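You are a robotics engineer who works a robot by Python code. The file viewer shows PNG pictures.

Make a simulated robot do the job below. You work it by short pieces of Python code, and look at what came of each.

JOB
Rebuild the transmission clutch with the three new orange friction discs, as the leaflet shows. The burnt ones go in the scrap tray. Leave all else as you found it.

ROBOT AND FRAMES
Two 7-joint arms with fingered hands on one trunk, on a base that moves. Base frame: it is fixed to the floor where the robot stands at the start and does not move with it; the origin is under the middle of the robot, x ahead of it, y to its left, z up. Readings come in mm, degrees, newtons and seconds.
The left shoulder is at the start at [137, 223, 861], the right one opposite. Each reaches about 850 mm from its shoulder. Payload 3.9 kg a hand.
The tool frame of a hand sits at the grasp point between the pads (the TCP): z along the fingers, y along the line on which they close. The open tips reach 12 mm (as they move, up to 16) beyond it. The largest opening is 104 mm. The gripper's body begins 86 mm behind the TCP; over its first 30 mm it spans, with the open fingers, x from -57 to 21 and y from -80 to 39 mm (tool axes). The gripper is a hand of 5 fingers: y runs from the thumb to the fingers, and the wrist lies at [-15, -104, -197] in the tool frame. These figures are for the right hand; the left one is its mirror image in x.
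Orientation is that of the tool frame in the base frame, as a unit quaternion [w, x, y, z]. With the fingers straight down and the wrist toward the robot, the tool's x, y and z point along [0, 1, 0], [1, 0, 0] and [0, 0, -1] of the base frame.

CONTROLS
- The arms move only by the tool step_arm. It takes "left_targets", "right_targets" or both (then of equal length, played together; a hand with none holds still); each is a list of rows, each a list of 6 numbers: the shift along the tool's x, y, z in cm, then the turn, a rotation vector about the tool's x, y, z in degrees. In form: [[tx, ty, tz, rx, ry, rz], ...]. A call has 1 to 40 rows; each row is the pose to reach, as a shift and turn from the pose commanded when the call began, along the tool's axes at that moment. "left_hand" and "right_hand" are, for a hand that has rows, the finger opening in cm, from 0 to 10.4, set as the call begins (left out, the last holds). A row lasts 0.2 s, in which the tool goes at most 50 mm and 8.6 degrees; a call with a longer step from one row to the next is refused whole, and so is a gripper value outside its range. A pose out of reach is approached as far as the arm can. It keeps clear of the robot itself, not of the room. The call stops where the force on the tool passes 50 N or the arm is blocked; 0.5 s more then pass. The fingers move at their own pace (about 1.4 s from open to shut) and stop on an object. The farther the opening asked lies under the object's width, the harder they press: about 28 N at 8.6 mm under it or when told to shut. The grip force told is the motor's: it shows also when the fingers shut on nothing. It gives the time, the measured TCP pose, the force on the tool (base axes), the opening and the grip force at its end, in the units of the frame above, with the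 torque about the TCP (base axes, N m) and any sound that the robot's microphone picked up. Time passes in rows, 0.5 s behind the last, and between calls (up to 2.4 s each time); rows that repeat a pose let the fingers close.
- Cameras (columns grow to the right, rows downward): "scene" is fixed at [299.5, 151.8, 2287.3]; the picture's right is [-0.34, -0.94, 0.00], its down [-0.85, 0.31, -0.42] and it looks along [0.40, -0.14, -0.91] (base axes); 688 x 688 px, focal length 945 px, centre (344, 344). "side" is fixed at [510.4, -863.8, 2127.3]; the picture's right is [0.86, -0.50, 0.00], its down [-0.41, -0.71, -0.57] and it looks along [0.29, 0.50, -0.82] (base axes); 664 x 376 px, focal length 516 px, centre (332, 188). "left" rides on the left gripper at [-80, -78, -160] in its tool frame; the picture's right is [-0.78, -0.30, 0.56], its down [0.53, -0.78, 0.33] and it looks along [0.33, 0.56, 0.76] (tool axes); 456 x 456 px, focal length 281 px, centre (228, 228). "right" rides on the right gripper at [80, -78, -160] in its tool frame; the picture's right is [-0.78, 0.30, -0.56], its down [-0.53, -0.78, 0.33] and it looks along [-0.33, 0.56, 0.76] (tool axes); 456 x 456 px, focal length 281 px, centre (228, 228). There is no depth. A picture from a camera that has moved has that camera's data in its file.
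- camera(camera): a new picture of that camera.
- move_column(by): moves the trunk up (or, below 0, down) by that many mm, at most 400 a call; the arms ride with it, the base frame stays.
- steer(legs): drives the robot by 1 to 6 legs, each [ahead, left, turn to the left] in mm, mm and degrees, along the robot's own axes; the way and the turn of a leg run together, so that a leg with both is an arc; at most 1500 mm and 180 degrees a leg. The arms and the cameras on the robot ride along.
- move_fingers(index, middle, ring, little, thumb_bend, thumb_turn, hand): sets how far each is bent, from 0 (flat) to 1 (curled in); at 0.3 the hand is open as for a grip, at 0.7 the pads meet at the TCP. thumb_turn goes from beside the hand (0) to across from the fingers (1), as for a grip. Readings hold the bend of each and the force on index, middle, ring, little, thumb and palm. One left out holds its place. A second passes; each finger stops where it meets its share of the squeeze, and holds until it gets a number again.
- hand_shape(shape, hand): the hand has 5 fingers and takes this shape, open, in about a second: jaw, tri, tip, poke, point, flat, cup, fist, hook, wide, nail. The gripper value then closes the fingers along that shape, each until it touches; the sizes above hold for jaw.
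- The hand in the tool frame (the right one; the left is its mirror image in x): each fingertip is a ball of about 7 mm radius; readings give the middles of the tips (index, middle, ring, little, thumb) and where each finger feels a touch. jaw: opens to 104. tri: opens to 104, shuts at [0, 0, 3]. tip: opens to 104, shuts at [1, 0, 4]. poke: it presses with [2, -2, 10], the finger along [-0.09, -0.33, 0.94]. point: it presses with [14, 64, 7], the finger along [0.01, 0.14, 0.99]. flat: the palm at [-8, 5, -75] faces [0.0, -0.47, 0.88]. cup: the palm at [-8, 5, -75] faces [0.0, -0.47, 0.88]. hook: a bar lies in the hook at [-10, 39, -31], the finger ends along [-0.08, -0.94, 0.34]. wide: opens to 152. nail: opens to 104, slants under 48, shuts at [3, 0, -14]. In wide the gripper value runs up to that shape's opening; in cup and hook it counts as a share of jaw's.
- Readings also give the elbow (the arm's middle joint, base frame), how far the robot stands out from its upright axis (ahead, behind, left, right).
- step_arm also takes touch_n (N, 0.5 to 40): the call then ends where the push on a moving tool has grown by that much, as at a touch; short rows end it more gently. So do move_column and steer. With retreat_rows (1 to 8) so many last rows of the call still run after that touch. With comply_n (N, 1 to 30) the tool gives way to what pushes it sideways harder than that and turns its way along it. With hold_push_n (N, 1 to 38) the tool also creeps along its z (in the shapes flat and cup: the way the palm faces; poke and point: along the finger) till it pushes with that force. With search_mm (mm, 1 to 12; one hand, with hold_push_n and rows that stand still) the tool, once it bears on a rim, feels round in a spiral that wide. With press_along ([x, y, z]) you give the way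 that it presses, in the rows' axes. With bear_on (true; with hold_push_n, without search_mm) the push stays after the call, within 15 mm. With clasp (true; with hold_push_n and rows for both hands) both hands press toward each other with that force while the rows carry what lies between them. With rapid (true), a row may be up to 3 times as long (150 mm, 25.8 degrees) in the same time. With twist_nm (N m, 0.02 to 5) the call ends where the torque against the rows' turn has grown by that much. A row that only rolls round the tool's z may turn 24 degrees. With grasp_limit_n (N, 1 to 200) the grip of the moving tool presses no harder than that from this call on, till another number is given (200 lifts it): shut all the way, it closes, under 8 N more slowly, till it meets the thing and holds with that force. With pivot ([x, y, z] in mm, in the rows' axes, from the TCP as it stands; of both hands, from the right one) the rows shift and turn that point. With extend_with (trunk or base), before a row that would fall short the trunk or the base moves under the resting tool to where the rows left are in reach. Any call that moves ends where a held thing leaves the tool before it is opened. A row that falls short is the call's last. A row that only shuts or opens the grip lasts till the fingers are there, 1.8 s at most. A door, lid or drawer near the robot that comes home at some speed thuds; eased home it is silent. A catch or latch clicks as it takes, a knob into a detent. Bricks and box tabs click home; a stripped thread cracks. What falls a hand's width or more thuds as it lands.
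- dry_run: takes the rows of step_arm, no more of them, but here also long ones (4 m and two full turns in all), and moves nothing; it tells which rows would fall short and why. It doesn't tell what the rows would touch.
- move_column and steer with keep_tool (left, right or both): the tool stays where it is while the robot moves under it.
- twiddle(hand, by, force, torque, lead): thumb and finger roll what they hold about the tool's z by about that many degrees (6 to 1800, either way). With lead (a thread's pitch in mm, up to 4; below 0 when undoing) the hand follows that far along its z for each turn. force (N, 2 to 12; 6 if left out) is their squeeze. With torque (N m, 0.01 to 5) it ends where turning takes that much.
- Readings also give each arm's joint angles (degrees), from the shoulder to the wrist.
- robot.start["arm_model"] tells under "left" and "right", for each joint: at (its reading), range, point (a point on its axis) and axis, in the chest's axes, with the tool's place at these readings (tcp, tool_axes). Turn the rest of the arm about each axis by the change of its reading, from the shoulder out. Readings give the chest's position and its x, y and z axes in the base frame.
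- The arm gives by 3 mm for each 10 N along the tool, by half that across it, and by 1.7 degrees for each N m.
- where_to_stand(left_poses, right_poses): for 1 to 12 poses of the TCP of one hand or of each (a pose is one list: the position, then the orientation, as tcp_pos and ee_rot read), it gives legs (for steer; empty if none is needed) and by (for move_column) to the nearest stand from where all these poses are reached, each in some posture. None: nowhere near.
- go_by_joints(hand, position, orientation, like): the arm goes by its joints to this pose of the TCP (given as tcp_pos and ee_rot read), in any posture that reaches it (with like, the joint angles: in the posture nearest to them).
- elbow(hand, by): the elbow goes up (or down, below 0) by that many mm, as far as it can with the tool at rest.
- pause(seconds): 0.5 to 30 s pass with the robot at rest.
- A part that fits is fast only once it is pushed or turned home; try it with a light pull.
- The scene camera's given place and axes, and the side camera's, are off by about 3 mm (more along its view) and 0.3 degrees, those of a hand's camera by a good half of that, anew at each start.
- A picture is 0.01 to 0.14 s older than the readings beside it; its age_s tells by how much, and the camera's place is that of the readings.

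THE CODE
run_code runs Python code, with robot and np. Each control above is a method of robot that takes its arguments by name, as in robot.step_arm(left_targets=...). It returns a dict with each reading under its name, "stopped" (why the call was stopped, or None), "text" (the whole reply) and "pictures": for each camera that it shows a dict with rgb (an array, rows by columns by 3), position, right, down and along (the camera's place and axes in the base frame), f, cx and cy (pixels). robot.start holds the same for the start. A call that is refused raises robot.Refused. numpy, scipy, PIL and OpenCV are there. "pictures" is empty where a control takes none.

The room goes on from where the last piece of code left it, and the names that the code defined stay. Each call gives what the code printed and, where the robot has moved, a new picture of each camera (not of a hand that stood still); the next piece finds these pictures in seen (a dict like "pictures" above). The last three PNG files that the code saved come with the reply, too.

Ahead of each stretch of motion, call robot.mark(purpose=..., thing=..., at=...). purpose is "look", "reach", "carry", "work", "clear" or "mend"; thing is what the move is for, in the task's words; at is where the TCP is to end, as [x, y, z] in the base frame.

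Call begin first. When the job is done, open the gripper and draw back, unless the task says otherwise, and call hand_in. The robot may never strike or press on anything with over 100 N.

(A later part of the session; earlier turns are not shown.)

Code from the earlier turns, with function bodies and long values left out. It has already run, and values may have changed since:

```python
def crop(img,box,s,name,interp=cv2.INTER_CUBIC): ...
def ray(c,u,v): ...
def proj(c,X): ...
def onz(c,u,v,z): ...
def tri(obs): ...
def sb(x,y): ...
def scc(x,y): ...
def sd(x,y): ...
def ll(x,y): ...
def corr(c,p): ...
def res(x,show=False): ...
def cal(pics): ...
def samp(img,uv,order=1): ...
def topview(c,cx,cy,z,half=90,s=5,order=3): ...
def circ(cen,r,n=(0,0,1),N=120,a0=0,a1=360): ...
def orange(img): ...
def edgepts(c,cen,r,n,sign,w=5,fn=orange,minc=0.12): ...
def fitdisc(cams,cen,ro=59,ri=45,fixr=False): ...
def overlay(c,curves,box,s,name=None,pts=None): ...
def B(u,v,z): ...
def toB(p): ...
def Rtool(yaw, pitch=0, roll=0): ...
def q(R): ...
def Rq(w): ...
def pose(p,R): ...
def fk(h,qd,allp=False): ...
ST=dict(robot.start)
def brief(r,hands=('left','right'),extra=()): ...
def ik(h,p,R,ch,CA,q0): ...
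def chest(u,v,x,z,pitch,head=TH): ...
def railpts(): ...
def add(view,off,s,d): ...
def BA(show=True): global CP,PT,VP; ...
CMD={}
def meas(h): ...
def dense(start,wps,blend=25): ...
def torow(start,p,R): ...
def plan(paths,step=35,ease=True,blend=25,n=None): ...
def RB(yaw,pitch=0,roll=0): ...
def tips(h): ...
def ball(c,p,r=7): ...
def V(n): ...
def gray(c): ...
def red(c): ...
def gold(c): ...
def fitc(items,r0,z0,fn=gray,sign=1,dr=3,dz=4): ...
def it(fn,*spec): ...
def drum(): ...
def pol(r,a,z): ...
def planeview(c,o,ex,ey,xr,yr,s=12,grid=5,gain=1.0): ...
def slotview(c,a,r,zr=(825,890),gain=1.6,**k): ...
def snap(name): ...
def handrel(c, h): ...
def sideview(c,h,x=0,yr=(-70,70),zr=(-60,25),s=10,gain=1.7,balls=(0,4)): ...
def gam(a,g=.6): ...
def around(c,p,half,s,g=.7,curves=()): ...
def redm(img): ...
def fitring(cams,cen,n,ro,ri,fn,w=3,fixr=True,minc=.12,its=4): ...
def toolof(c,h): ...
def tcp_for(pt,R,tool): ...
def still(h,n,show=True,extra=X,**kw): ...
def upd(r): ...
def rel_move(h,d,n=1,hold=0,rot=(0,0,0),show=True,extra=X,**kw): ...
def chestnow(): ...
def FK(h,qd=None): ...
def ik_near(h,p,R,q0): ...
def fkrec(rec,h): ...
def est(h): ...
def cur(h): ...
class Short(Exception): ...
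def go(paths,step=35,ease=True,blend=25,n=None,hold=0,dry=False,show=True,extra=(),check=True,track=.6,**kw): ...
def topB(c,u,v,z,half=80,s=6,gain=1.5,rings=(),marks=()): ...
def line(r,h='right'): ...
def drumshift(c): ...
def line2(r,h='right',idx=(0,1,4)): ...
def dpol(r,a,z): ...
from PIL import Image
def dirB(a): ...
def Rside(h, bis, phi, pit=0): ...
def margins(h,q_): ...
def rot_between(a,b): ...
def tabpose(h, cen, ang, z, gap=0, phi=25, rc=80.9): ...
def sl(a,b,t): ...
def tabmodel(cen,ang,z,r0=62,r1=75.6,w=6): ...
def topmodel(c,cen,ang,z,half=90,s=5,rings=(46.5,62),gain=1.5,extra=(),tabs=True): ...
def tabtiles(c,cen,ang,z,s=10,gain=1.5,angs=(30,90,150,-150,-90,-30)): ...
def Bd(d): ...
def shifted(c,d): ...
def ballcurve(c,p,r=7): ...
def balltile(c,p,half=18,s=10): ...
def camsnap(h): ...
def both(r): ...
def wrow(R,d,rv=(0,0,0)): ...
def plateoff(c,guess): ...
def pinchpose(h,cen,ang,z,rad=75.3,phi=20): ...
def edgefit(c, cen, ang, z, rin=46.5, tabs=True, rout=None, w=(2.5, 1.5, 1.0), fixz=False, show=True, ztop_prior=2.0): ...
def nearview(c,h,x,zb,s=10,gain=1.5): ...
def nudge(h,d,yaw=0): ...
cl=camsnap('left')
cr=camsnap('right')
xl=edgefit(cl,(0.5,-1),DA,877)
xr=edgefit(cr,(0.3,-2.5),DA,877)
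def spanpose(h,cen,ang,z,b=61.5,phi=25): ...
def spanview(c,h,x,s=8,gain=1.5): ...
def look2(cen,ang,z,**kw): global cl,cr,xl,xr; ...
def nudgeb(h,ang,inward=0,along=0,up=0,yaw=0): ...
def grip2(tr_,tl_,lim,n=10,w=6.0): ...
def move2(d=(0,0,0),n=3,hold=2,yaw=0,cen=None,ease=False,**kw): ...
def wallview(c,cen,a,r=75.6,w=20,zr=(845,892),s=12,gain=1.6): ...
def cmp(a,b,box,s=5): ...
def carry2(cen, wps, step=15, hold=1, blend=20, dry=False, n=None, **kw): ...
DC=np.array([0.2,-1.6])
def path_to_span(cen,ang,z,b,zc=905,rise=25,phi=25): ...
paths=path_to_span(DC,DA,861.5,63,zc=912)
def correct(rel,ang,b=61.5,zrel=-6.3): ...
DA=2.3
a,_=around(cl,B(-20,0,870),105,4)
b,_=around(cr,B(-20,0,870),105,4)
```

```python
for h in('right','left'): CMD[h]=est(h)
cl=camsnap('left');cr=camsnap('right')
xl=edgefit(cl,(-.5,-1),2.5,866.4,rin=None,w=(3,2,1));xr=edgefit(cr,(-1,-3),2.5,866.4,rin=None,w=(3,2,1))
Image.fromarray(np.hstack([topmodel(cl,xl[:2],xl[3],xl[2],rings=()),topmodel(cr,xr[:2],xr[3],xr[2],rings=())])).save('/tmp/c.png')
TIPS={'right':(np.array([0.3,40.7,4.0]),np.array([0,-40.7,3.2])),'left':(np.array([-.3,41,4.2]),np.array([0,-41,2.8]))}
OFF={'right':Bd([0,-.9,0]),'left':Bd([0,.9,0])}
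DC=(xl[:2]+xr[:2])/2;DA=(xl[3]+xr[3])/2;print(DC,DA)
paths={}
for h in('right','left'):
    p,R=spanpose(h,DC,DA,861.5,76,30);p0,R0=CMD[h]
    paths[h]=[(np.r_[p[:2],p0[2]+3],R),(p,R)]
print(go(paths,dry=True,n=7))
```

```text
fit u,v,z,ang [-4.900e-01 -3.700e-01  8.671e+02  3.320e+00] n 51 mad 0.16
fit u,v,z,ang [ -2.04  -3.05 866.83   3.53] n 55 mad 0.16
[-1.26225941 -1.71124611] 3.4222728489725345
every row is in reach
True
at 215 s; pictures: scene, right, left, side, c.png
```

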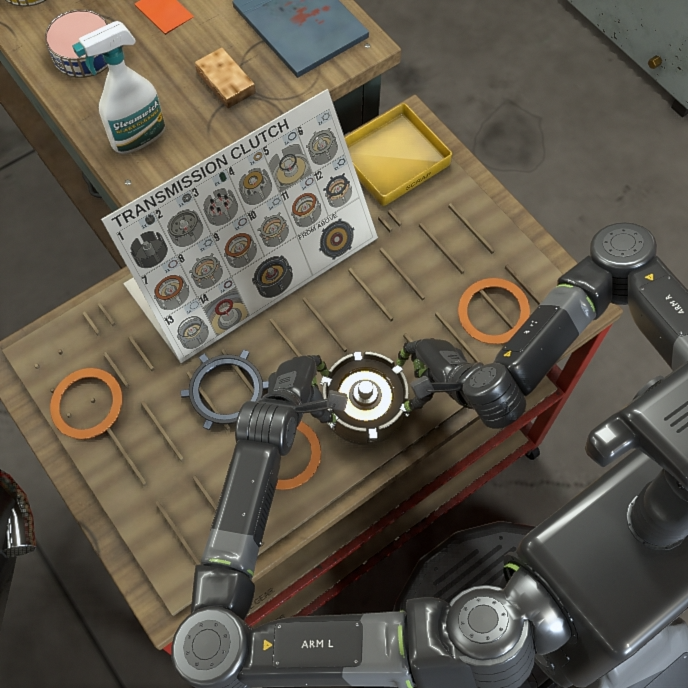

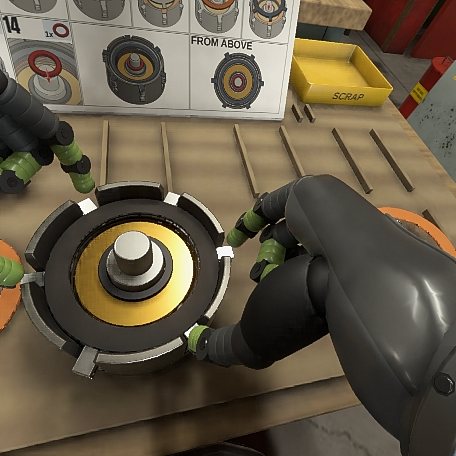

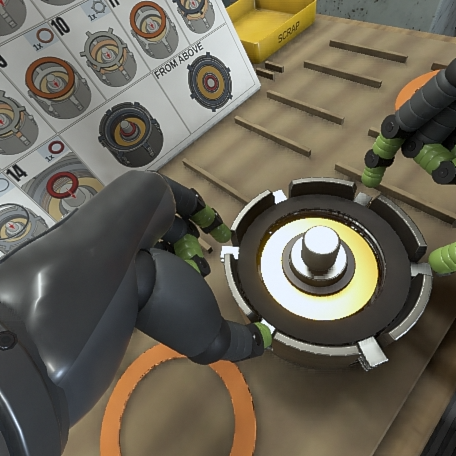

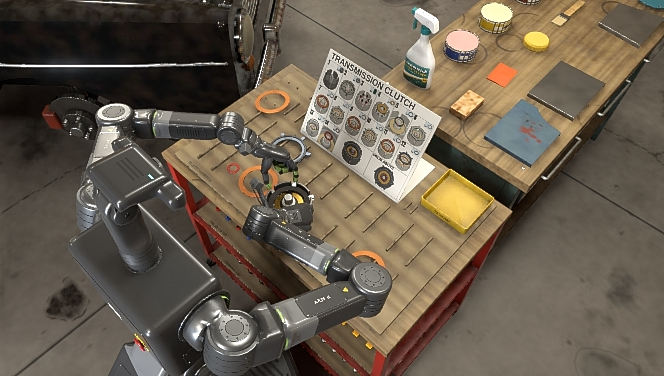

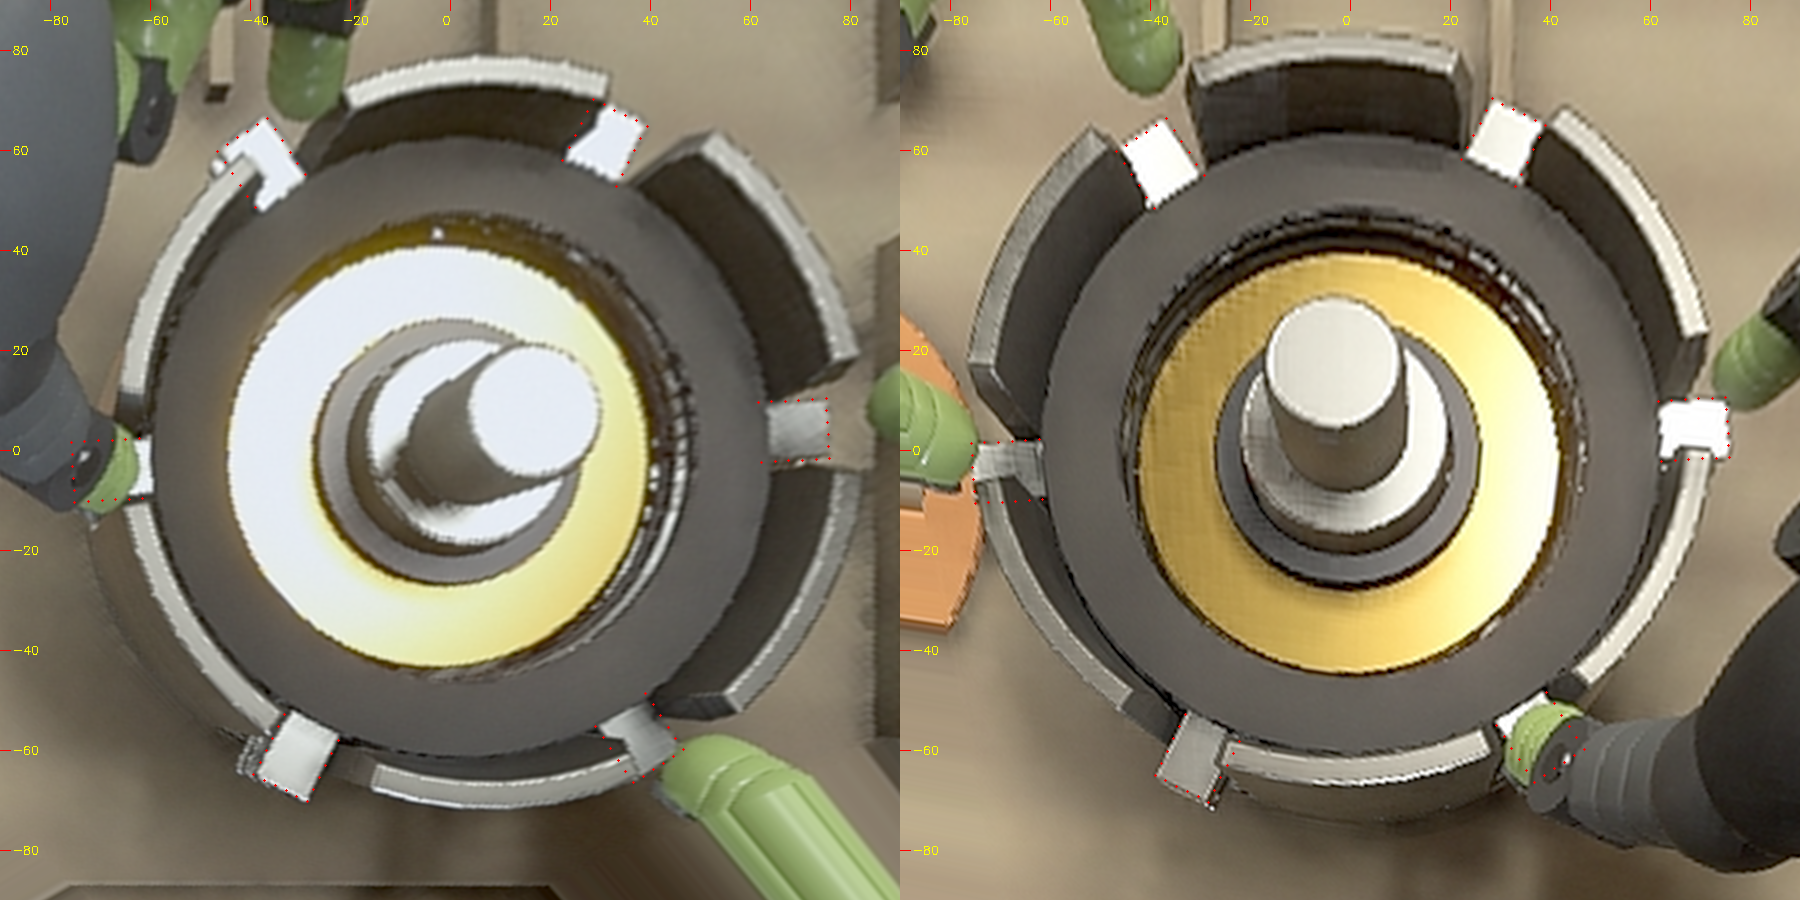

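```python
robot.mark(purpose='mend',thing='top steel plate with its burnt disc',at=[float(x) for x in paths['right'][-1][0]])
r=go(paths,n=7,hold=1,blend=6,track=0,show=False,right_hand=6.75,left_hand=6.75,grasp_limit_n=1);both(r);print(r['right_grip_width'],r['left_grip_width'])
rel=look2(DC,DA,866.8,rin=None)
```

```text
t 216.8 
  right [-36.  -71.7 864. ] F_B [0.46 0.49 0.1 ] M [0.0, 0.02, 0.01] ff [0.1, 0.1, 0.1, 0.0, 0.0, 0.0]
      tip [-0.2, 40.9, 4.1] touch None
      tip [-0.1, -40.9, 3.4] touch None
  left [ 32.6  69.3 865.3] F_B [-0.55  0.27  0.6 ] M [0.0, 0.0, 0.0] ff [0.0, 0.1, 0.1, 0.0, 0.0, 0.0]
      tip [0.1, 40.3, 4.0] touch None
      tip [-0.3, -41.2, 3.3] touch None
67.3 69.3
fit u,v,z,ang [-1.1300e+00  1.5000e-01  8.6661e+02  3.3500e+00] n 47 mad 0.11
fit u,v,z,ang [ -2.54  -2.65 866.77   3.4 ] n 48 mad 0.12
left index (c,b,vs top) [41.6 76.1 -4.9] thumb [-39.9  75.   -4.8]
right index (c,b,vs top) [41.7 75.4 -4.5] thumb [-40.1  75.   -4.5]
at 217 s; pictures: scene, right, left, side, a.png
```

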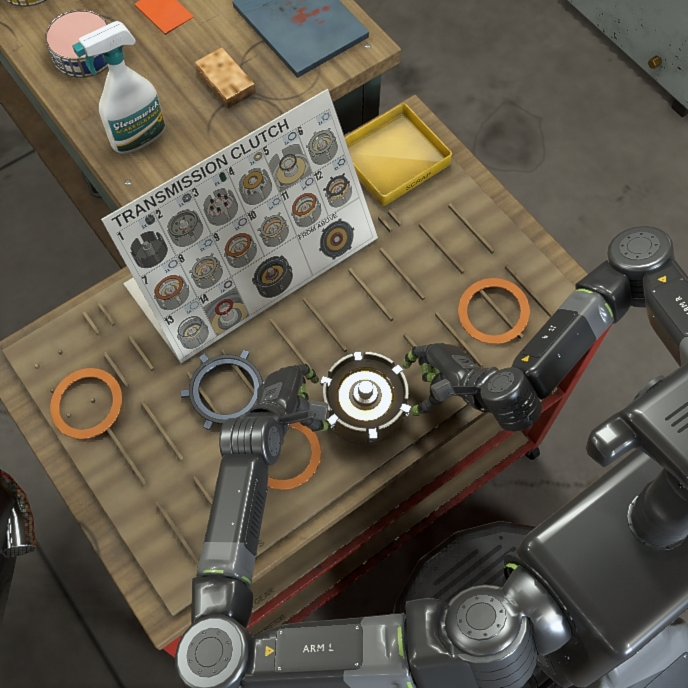

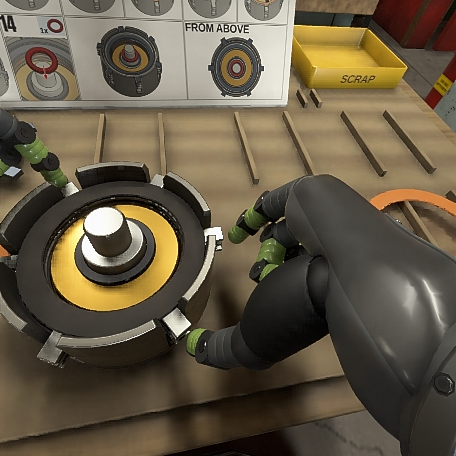

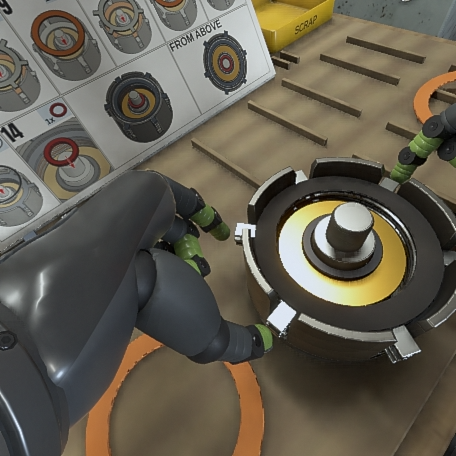

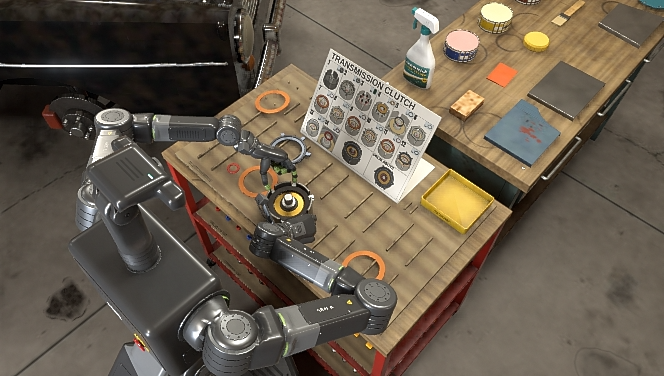

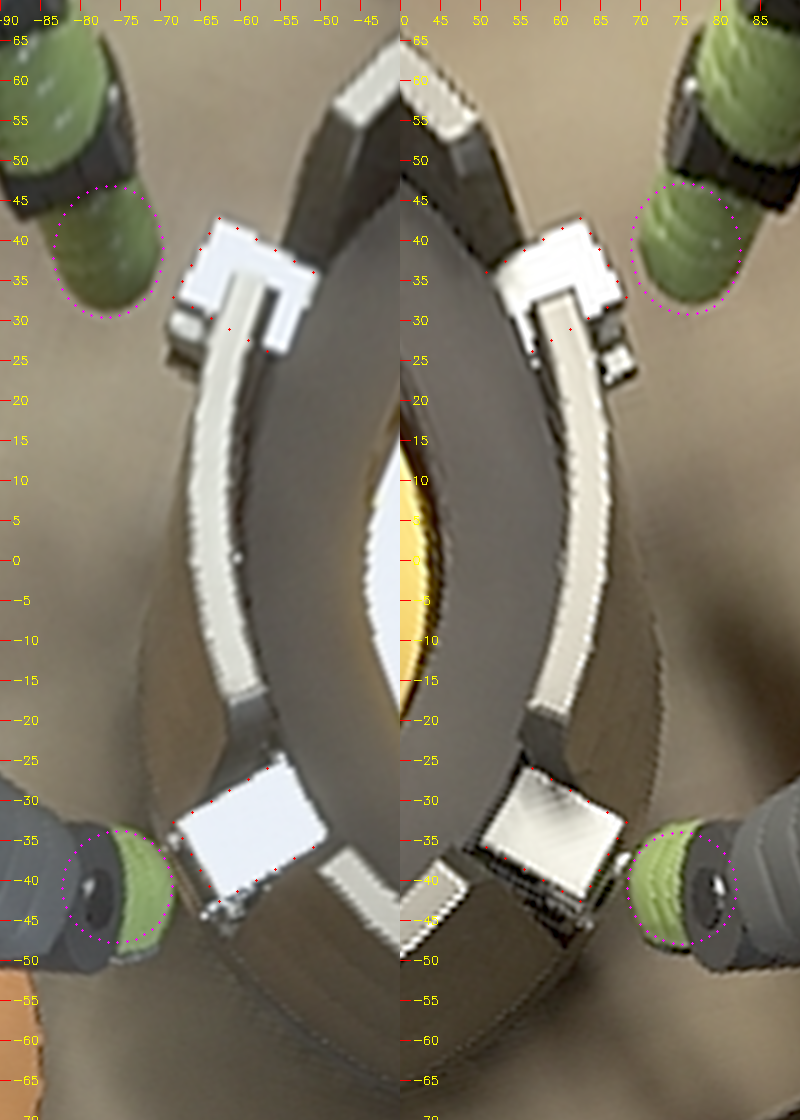

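```python
def adj(rel,di=.7,dt=-.7): return [[i+[0,di,0],t+[0,dt,0]] for i,t in rel]
robot.mark(purpose='reach',thing='top steel plate with its burnt disc',at=[float(x) for x in CMD['right'][0]])
tr_,tl_=correct(adj(rel),DA,65.3,-5.5)
r=go({'right':[tr_],'left':[tl_]},n=4,hold=3,ease=False,track=0,show=False);both(r)
for h in('right','left'): print(h,(toB(est(h)[0])-toB(CMD[h][0])).round(1),r[h+'_grip_width'],r[h+'_finger_force'])
rel=look2(DC,DA,866.8,rin=None)
```

```text
left in 10.2 along -0.9 up -0.7 yaw -1.8
right in 9.9 along -0.8 up -1.0 yaw 1.3
t 218.7 
  right [-32.8 -63.5 864.1] F_B [-1.45 -2.77  0.4 ] M [0.01, -0.02, 0.02] ff [1.8, 0.0, 0.1, 0.0, 1.9, 0.0]
      tip [-1.0, 42.2, 4.3] touch [3.5, 40.4, 5.3]
      tip [-1.2, -43.3, 2.9] touch [2.7, -40.3, 3.2]
  left [ 28.   62.4 865.3] F_B [1.98 3.24 2.23] M [0.0, -0.06, 0.07] ff [3.0, 0.0, 0.0, 0.0, 1.4, 0.1]
      tip [-0.3, 41.9, 4.3] touch [-2.0, 40.3, 6.2]
      tip [0.6, -43.2, 3.4] touch [-3.5, -40.1, 7.2]
right [-0.2 -0.6 -0.5] 68.3 0.0
left [0.  2.2 1.4] 69.2 0.7
fit u,v,z,ang [-2.2900e+00 -7.3000e-01  8.6745e+02  2.9500e+00] n 49 mad 0.14
fit u,v,z,ang [ -2.71  -3.19 866.32   2.98] n 49 mad 0.2
left index (c,b,vs top) [42.3 67.6 -3.6] thumb [-42.8  69.1  -4.3]
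right index (c,b,vs top) [43.8 65.8 -6.1] thumb [-41.7  68.   -5.7]
at 219 s; pictures: scene, right, left, side, a.png
```

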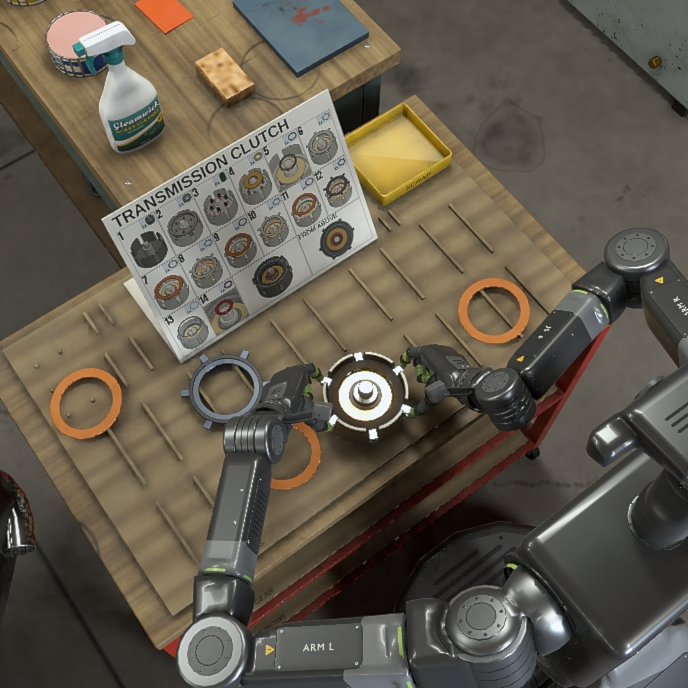

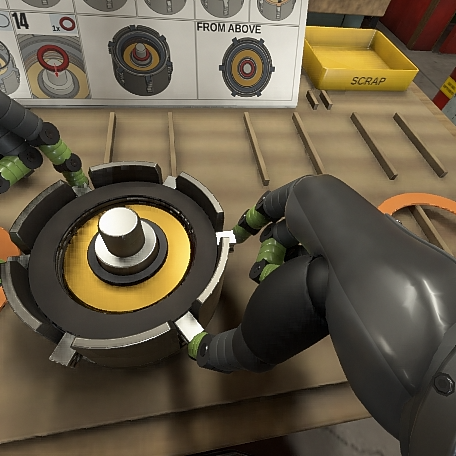

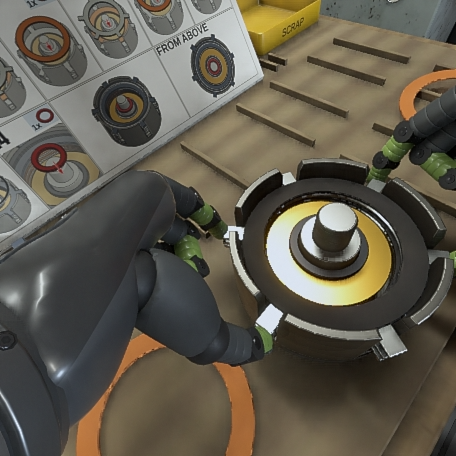

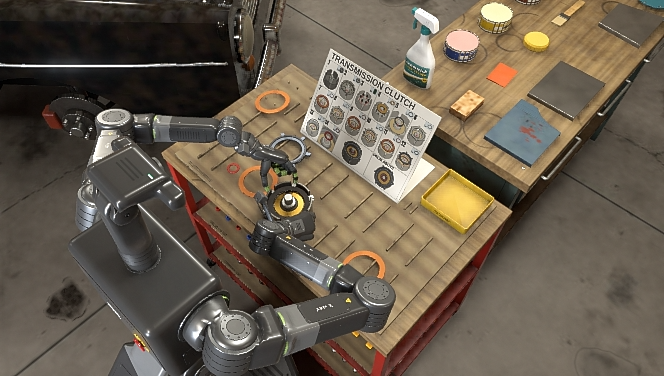

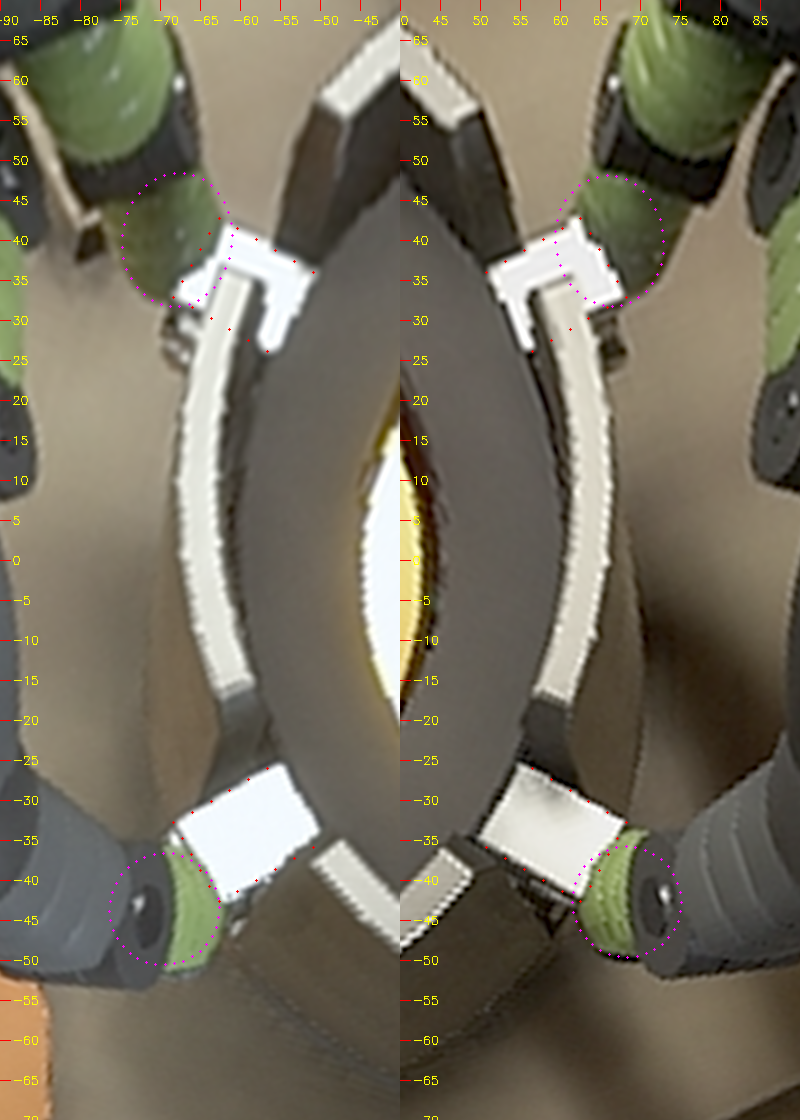

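```python
robot.mark(purpose='carry',thing='top steel plate with its burnt disc',at=[float(x) for x in CMD['right'][0]+[0,0,8]])
r=go({'right':[nudgeb('right',DA,.3,0,7)],'left':[nudgeb('left',DA,.5,0,8)]},n=3,hold=2,ease=False,track=0,show=False);both(r)
rel=look2((-2.5,-2),3,872,rin=None,w=(3,2,1))
```

```text
t 219.9 
  right [-31.7 -62.9 870.1] F_B [-1.39 -2.26 -0.95] M [-0.02, 0.01, 0.02] ff [1.6, 0.0, 0.0, 0.1, 1.3, 0.1]
      tip [-0.2, 42.2, 3.5] touch [1.9, 40.1, 6.0]
      tip [-0.8, -41.7, 2.4] touch [0.9, -38.4, 6.2]
  left [ 27.1  61.5 872.1] F_B [ 1.71  2.42 -1.27] M [0.0, 0.04, 0.05] ff [2.4, 0.0, 0.1, 0.0, 0.8, 0.0]
      tip [0.9, 42.1, 4.5] touch [-1.7, 39.9, 5.1]
      tip [1.2, -42.5, 3.1] touch [-1.6, -40.1, 8.1]
fit u,v,z,ang [ -2.49  -0.99 871.88   2.78] n 34 mad 0.24
fit u,v,z,ang [-1.9600e+00 -2.4000e-01  8.7182e+02  0.0000e+00] n 31 mad 0.34
left index (c,b,vs top) [42.3 67.4 -3.4] thumb [-42.3  68.5  -3. ]
right index (c,b,vs top) [46.8 66.5 -4.4] thumb [-36.8  73.3  -4.4]
at 220 s; pictures: scene, right, left, side, a.png
```

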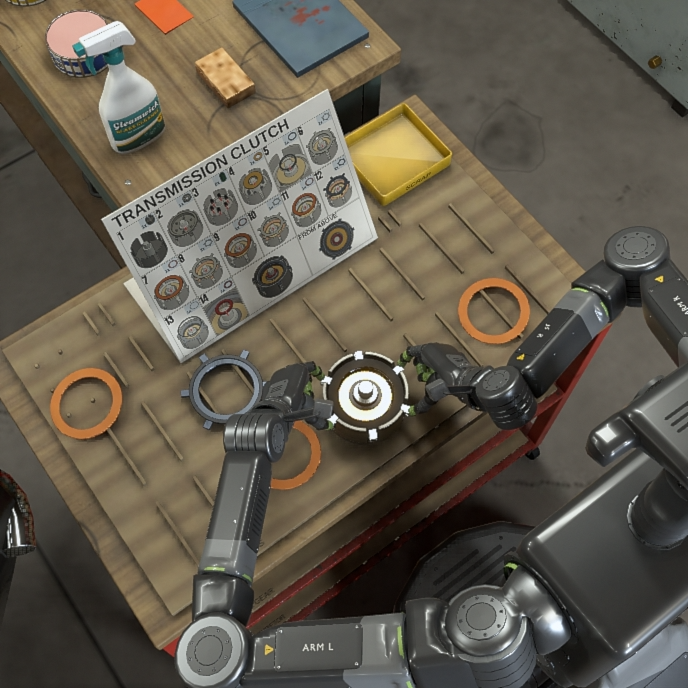

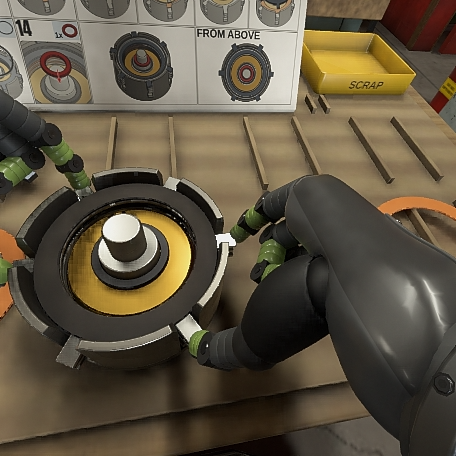

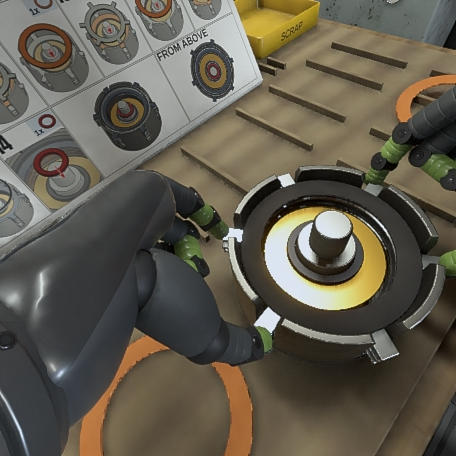

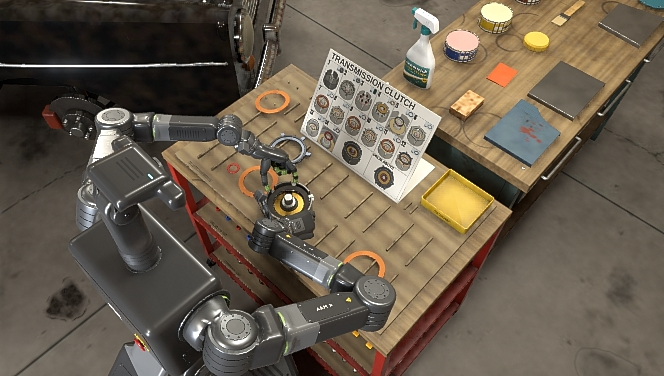

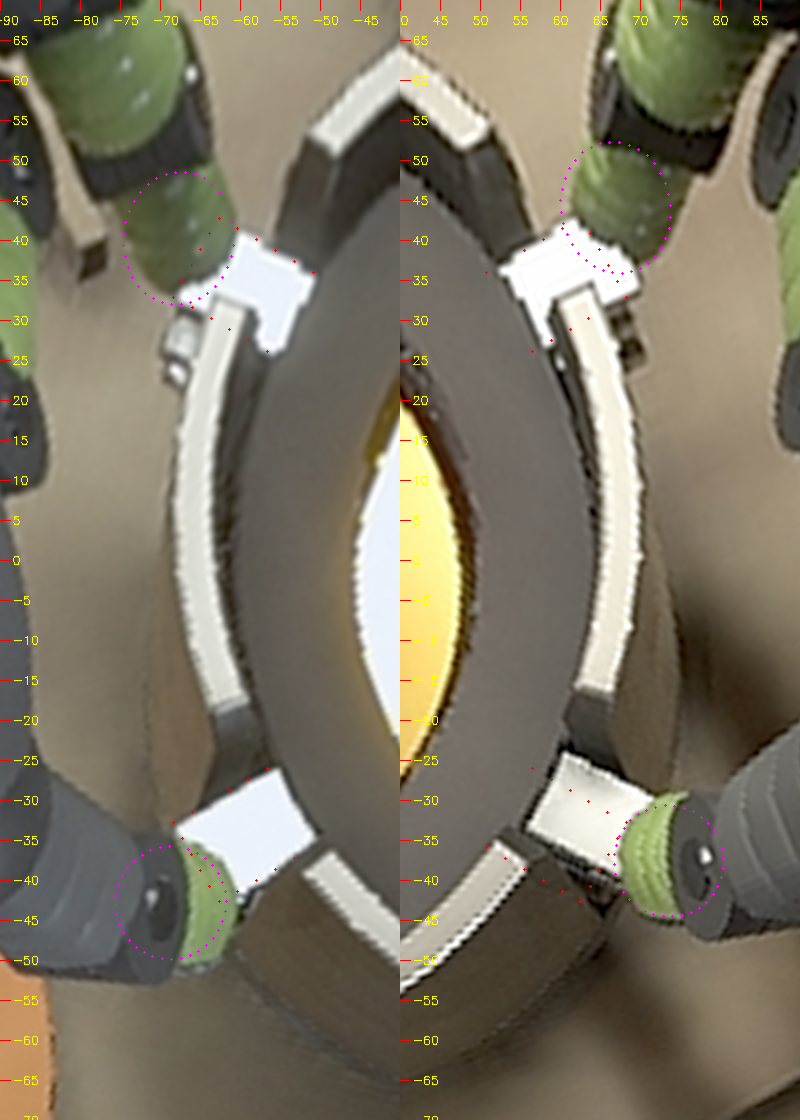

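```python
r=go({'right':[nudgeb('right',DA,2.2,0,0,-1.0)],'left':[nudgeb('left',DA,2.0,0,0,1.3)]},n=2,hold=2,ease=False,track=0,show=False);both(r)
cl_0=camsnap('left');cr_0=camsnap('right')
ok=all(r[h+'_mean force'][2]<-.4 for h in('right','left'))
if ok:
    r=move2((0,0,8),n=3,hold=2)
rel=look2((-2.5,-2),3,879,rin=None,w=(3,2,1))
Image.fromarray(np.hstack([cmp(cl_0,cl,(205,160,456,400),4),cmp(cr_0,cr,(0,160,251,400),4)])).save('/tmp/e.png')
```

```text
t 220.8 
  right [-31.2 -61.1 871.9] F_B [-0.82 -1.08  1.58] M [0.02, 0.0, 0.05] ff [0.5, 0.1, 0.1, 0.0, 1.6, 0.0]
      tip [0.2, 40.6, 3.6] touch [-1.1, 40.3, 8.2]
      tip [-0.8, -40.6, 2.9] touch [-1.2, -40.0, 6.6]
  left [ 27.3  58.3 873.9] F_B [0.88 0.59 1.05] M [0.02, 0.02, -0.03] ff [0.8, 0.0, 0.0, 0.1, 1.2, 0.0]
      tip [-0.1, 40.7, 3.7] touch [2.6, 41.7, 9.3]
      tip [0.1, -41.9, 3.0] touch [0.9, -41.0, 7.9]
fit u,v,z,ang [ -4.12  -0.92 877.96   3.08] n 26 mad 0.32
fit u,v,z,ang [ -1.28  -1.97 879.18   0.93] n 26 mad 0.41
left index (c,b,vs top) [41.8 65.7 -7.1] thumb [-40.8  65.4  -7.2]
right index (c,b,vs top) [43.6 62.6 -9.1] thumb [-37.4  66.9  -9.6]
at 221 s; pictures: scene, left, side, a.png
```

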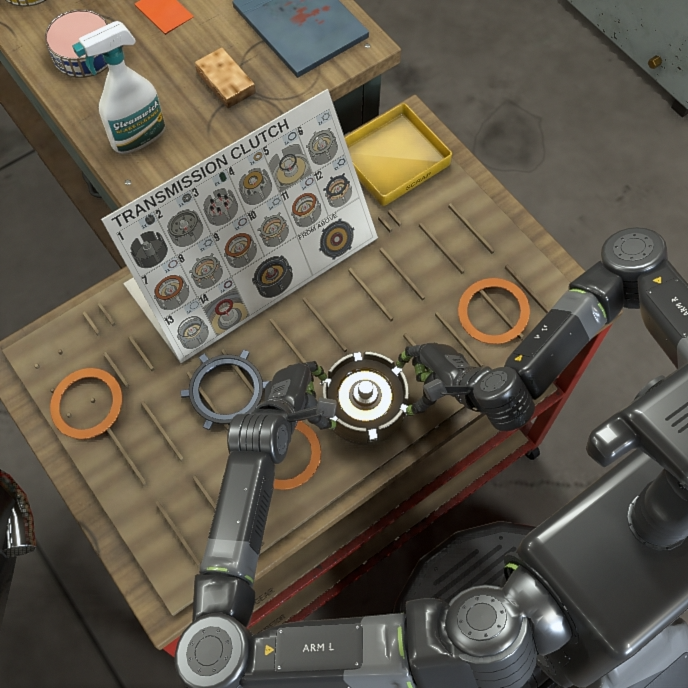

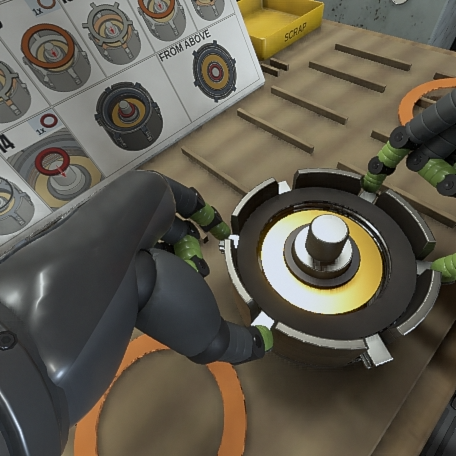

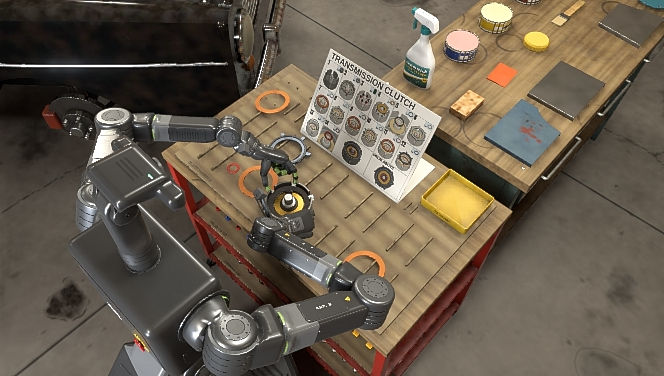

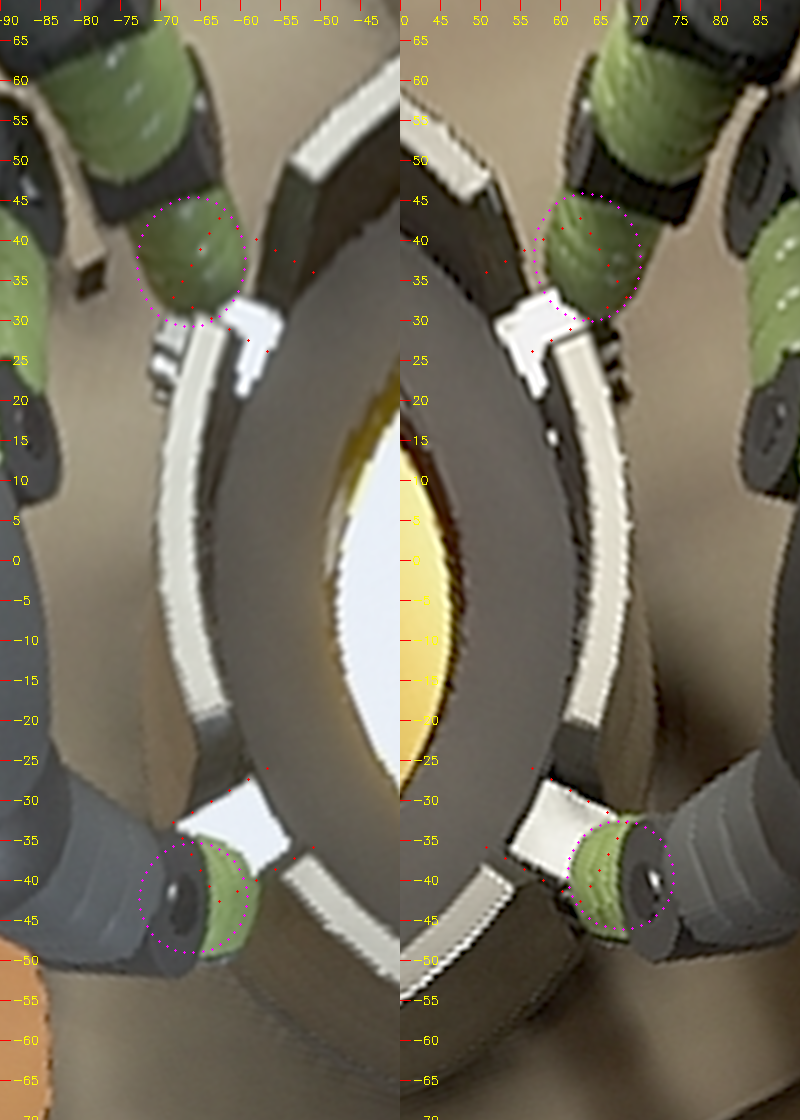

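```python
SNAPS=[]
_camsnap=camsnap
def camsnap(h):
    c=_camsnap(h);c['clock']=ST['clock'];c['ft']=np.array(ST[h+'_fingertips']);SNAPS.append((h,c));return c
DC=np.array([-2.5,-1.9]);DA=3.0
NAIL={'right':np.array([3.,0,-6]),'left':np.array([-2.5,0,-6])}
def nailpose(h,cen,ang,z,rad=76,phi=15):
    # z, rad: height and radius of the middle of the nail edges
    bis=(-90 if h=='right' else 90)+ang;R=Rside(h,bis,phi)
    return B(cen[0],cen[1],z)+rad*dirB(bis)-R.apply(NAIL[h])+OFF[h],R
paths={}
for h in('right','left'):
    p,R=nailpose(h,DC,DA,893,86);p0,R0=CMD[h];bis=(-120 if h=='right' else 60)+DA
    paths[h]=[(p0+[0,0,16]+8*dirB(bis),R0),(p+[0,0,10],R)]
robot.mark(purpose='mend',thing='top steel plate with its burnt disc',at=[float(x) for x in paths['right'][-1][0]])
r=go(paths,n=8,blend=8,track=0,show=False);both(r)
try:
    r=upd(robot.hand_shape(shape='nail',hand='both'));print('both ok')
except robot.Refused as e:
    print(e)
    for h in('right','left'): r=upd(robot.hand_shape(shape='nail',hand=h))
print(ST['right_shape'],ST['left_shape'],ST['right_fingertips'],ST['left_fingertips'])
```

```text
t 221.8 stopped in row 3 (left hand): the held thing left the tool; the commanded pose is now the measured one
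  right [-31.6 -64.8 881.4] F_B [0.12 0.07 0.9 ] M [0.0, 0.03, -0.02] ff [0.1, 0.1, 0.1, 0.0, 0.1, 0.0]
      tip [0.2, 40.6, 3.6] touch None
      tip [-0.2, -41.1, 4.1] touch None
  left [ 28.4  64.1 883.2] F_B [ 0.85  0.06 -0.1 ] M [0.01, -0.05, -0.01] ff [0.0, 0.0, 0.0, 0.1, 0.0, 0.0]
      tip [0.1, 41.0, 3.8] touch None
      tip [-0.2, -41.3, 2.9] touch None
no such shape or hand
nail nail [[-0.3, 58.0, 1.7], [-8.8, -4.3, -47.6], [-25.4, -6.8, -55.9], [-37.0, -7.9, -60.8], [0.6, -58.8, 1.7]] [[-0.2, 55.0, 2.9], [9.1, -4.3, -47.7], [25.5, -7.3, -55.1], [36.4, -8.7, -62.0], [0.2, -55.4, 3.3]]
at 224 s; pictures: scene, right, left, side
```

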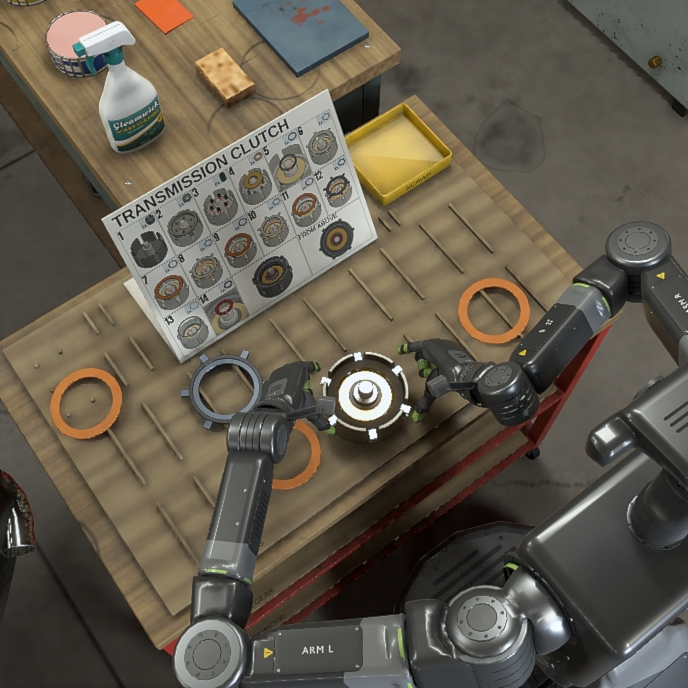

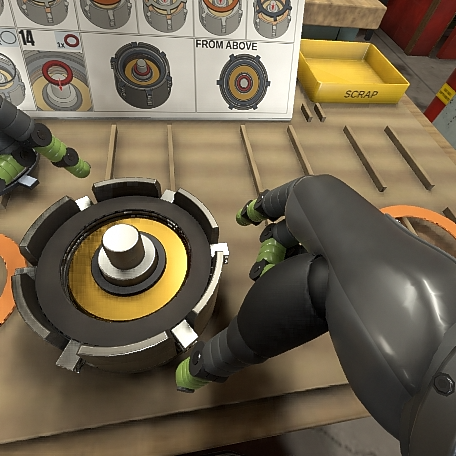

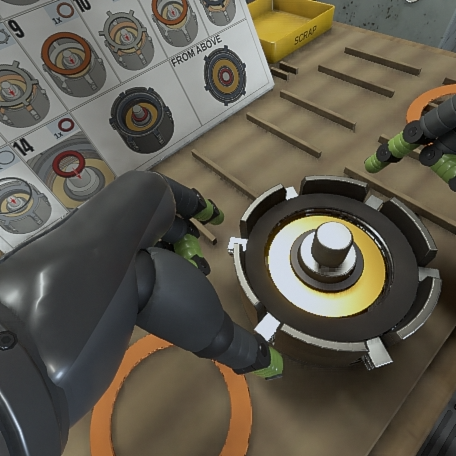

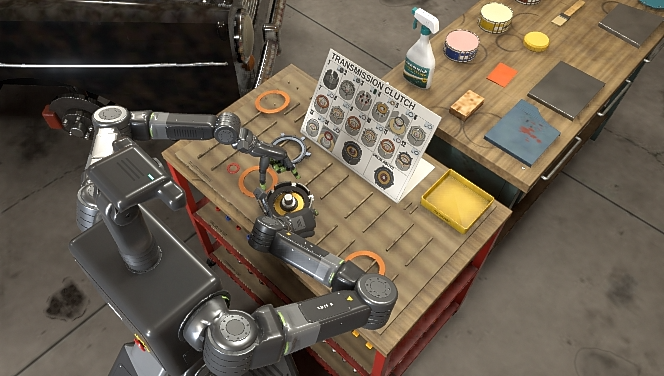

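```python
for h in('right','left'): CMD[h]=est(h)
paths={}
for h in('right','left'):
    p,R=nailpose(h,DC,DA,861.5,85);p0,R0=CMD[h];bis=(-120 if h=='right' else 60)+DA
    paths[h]=[(p0+[0,0,10]+14*dirB(bis),sl(R0,R,.1)),(p+[0,0,34]+4*dirB(bis+30),R),(p,R)]
robot.mark(purpose='reach',thing='top steel plate with its burnt disc',at=[float(x) for x in paths['right'][-1][0]])
r=go(paths,n=12,hold=1,blend=10,track=0,show=False,right_hand=2.2,left_hand=2.2,grasp_limit_n=20);both(r);print(r['right_grip_width'],r['left_grip_width'])
cl=camsnap('left');cr=camsnap('right')
xl=edgefit(cl,DC+[0,.9],DA,866.7,rin=None);xr=edgefit(cr,DC+[0,-.9],DA,866.7,rin=None)
Image.fromarray(np.hstack([nearview(cl,'left',xl,872),nearview(cr,'right',xr,872)])).save('/tmp/a.png')
a,_=around(cl,cl['tcp']+[0,0,8],45,9);b,_=around(cr,cr['tcp']+[0,0,8],45,9)
Image.fromarray(np.hstack([a,b])).save('/tmp/d.png')
```

```text
t 226.7 
  right [ 5.000e-01 -8.960e+01  8.556e+02] F_B [0.22 0.04 0.4 ] M [0.0, -0.01, -0.02] ff [0.0, 0.0, 0.0, 0.0, 0.0, 0.0]
      tip [3.2, 17.8, -13.7] touch None
      tip [3.4, -18.5, -15.1] touch None
  left [ -7.   82.  853.6] F_B [-0.74  0.32 -0.5 ] M [-0.01, 0.04, -0.01] ff [0.0, 0.0, 0.0, 0.0, 0.0, 0.1]
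      tip [-3.2, 18.0, -12.4] touch None
      tip [-2.0, -19.3, -15.0] touch None
22.1 21.7
fit u,v,z,ang [-1.3200e+00 -6.4000e-01  8.6673e+02  3.5000e+00] n 42 mad 0.1
fit u,v,z,ang [-1.4800e+00 -6.0000e-01  8.6598e+02  3.3200e+00] n 42 mad 0.16
left index (along,radial,below top) [19.  82.9  1.4] thumb [-18.3  85.    3.4]
right index (along,radial,below top) [16.1 89.   3.5] thumb [-20.2  89.1   5. ]
at 227 s; pictures: scene, right, left, side, a.png, d.png
```

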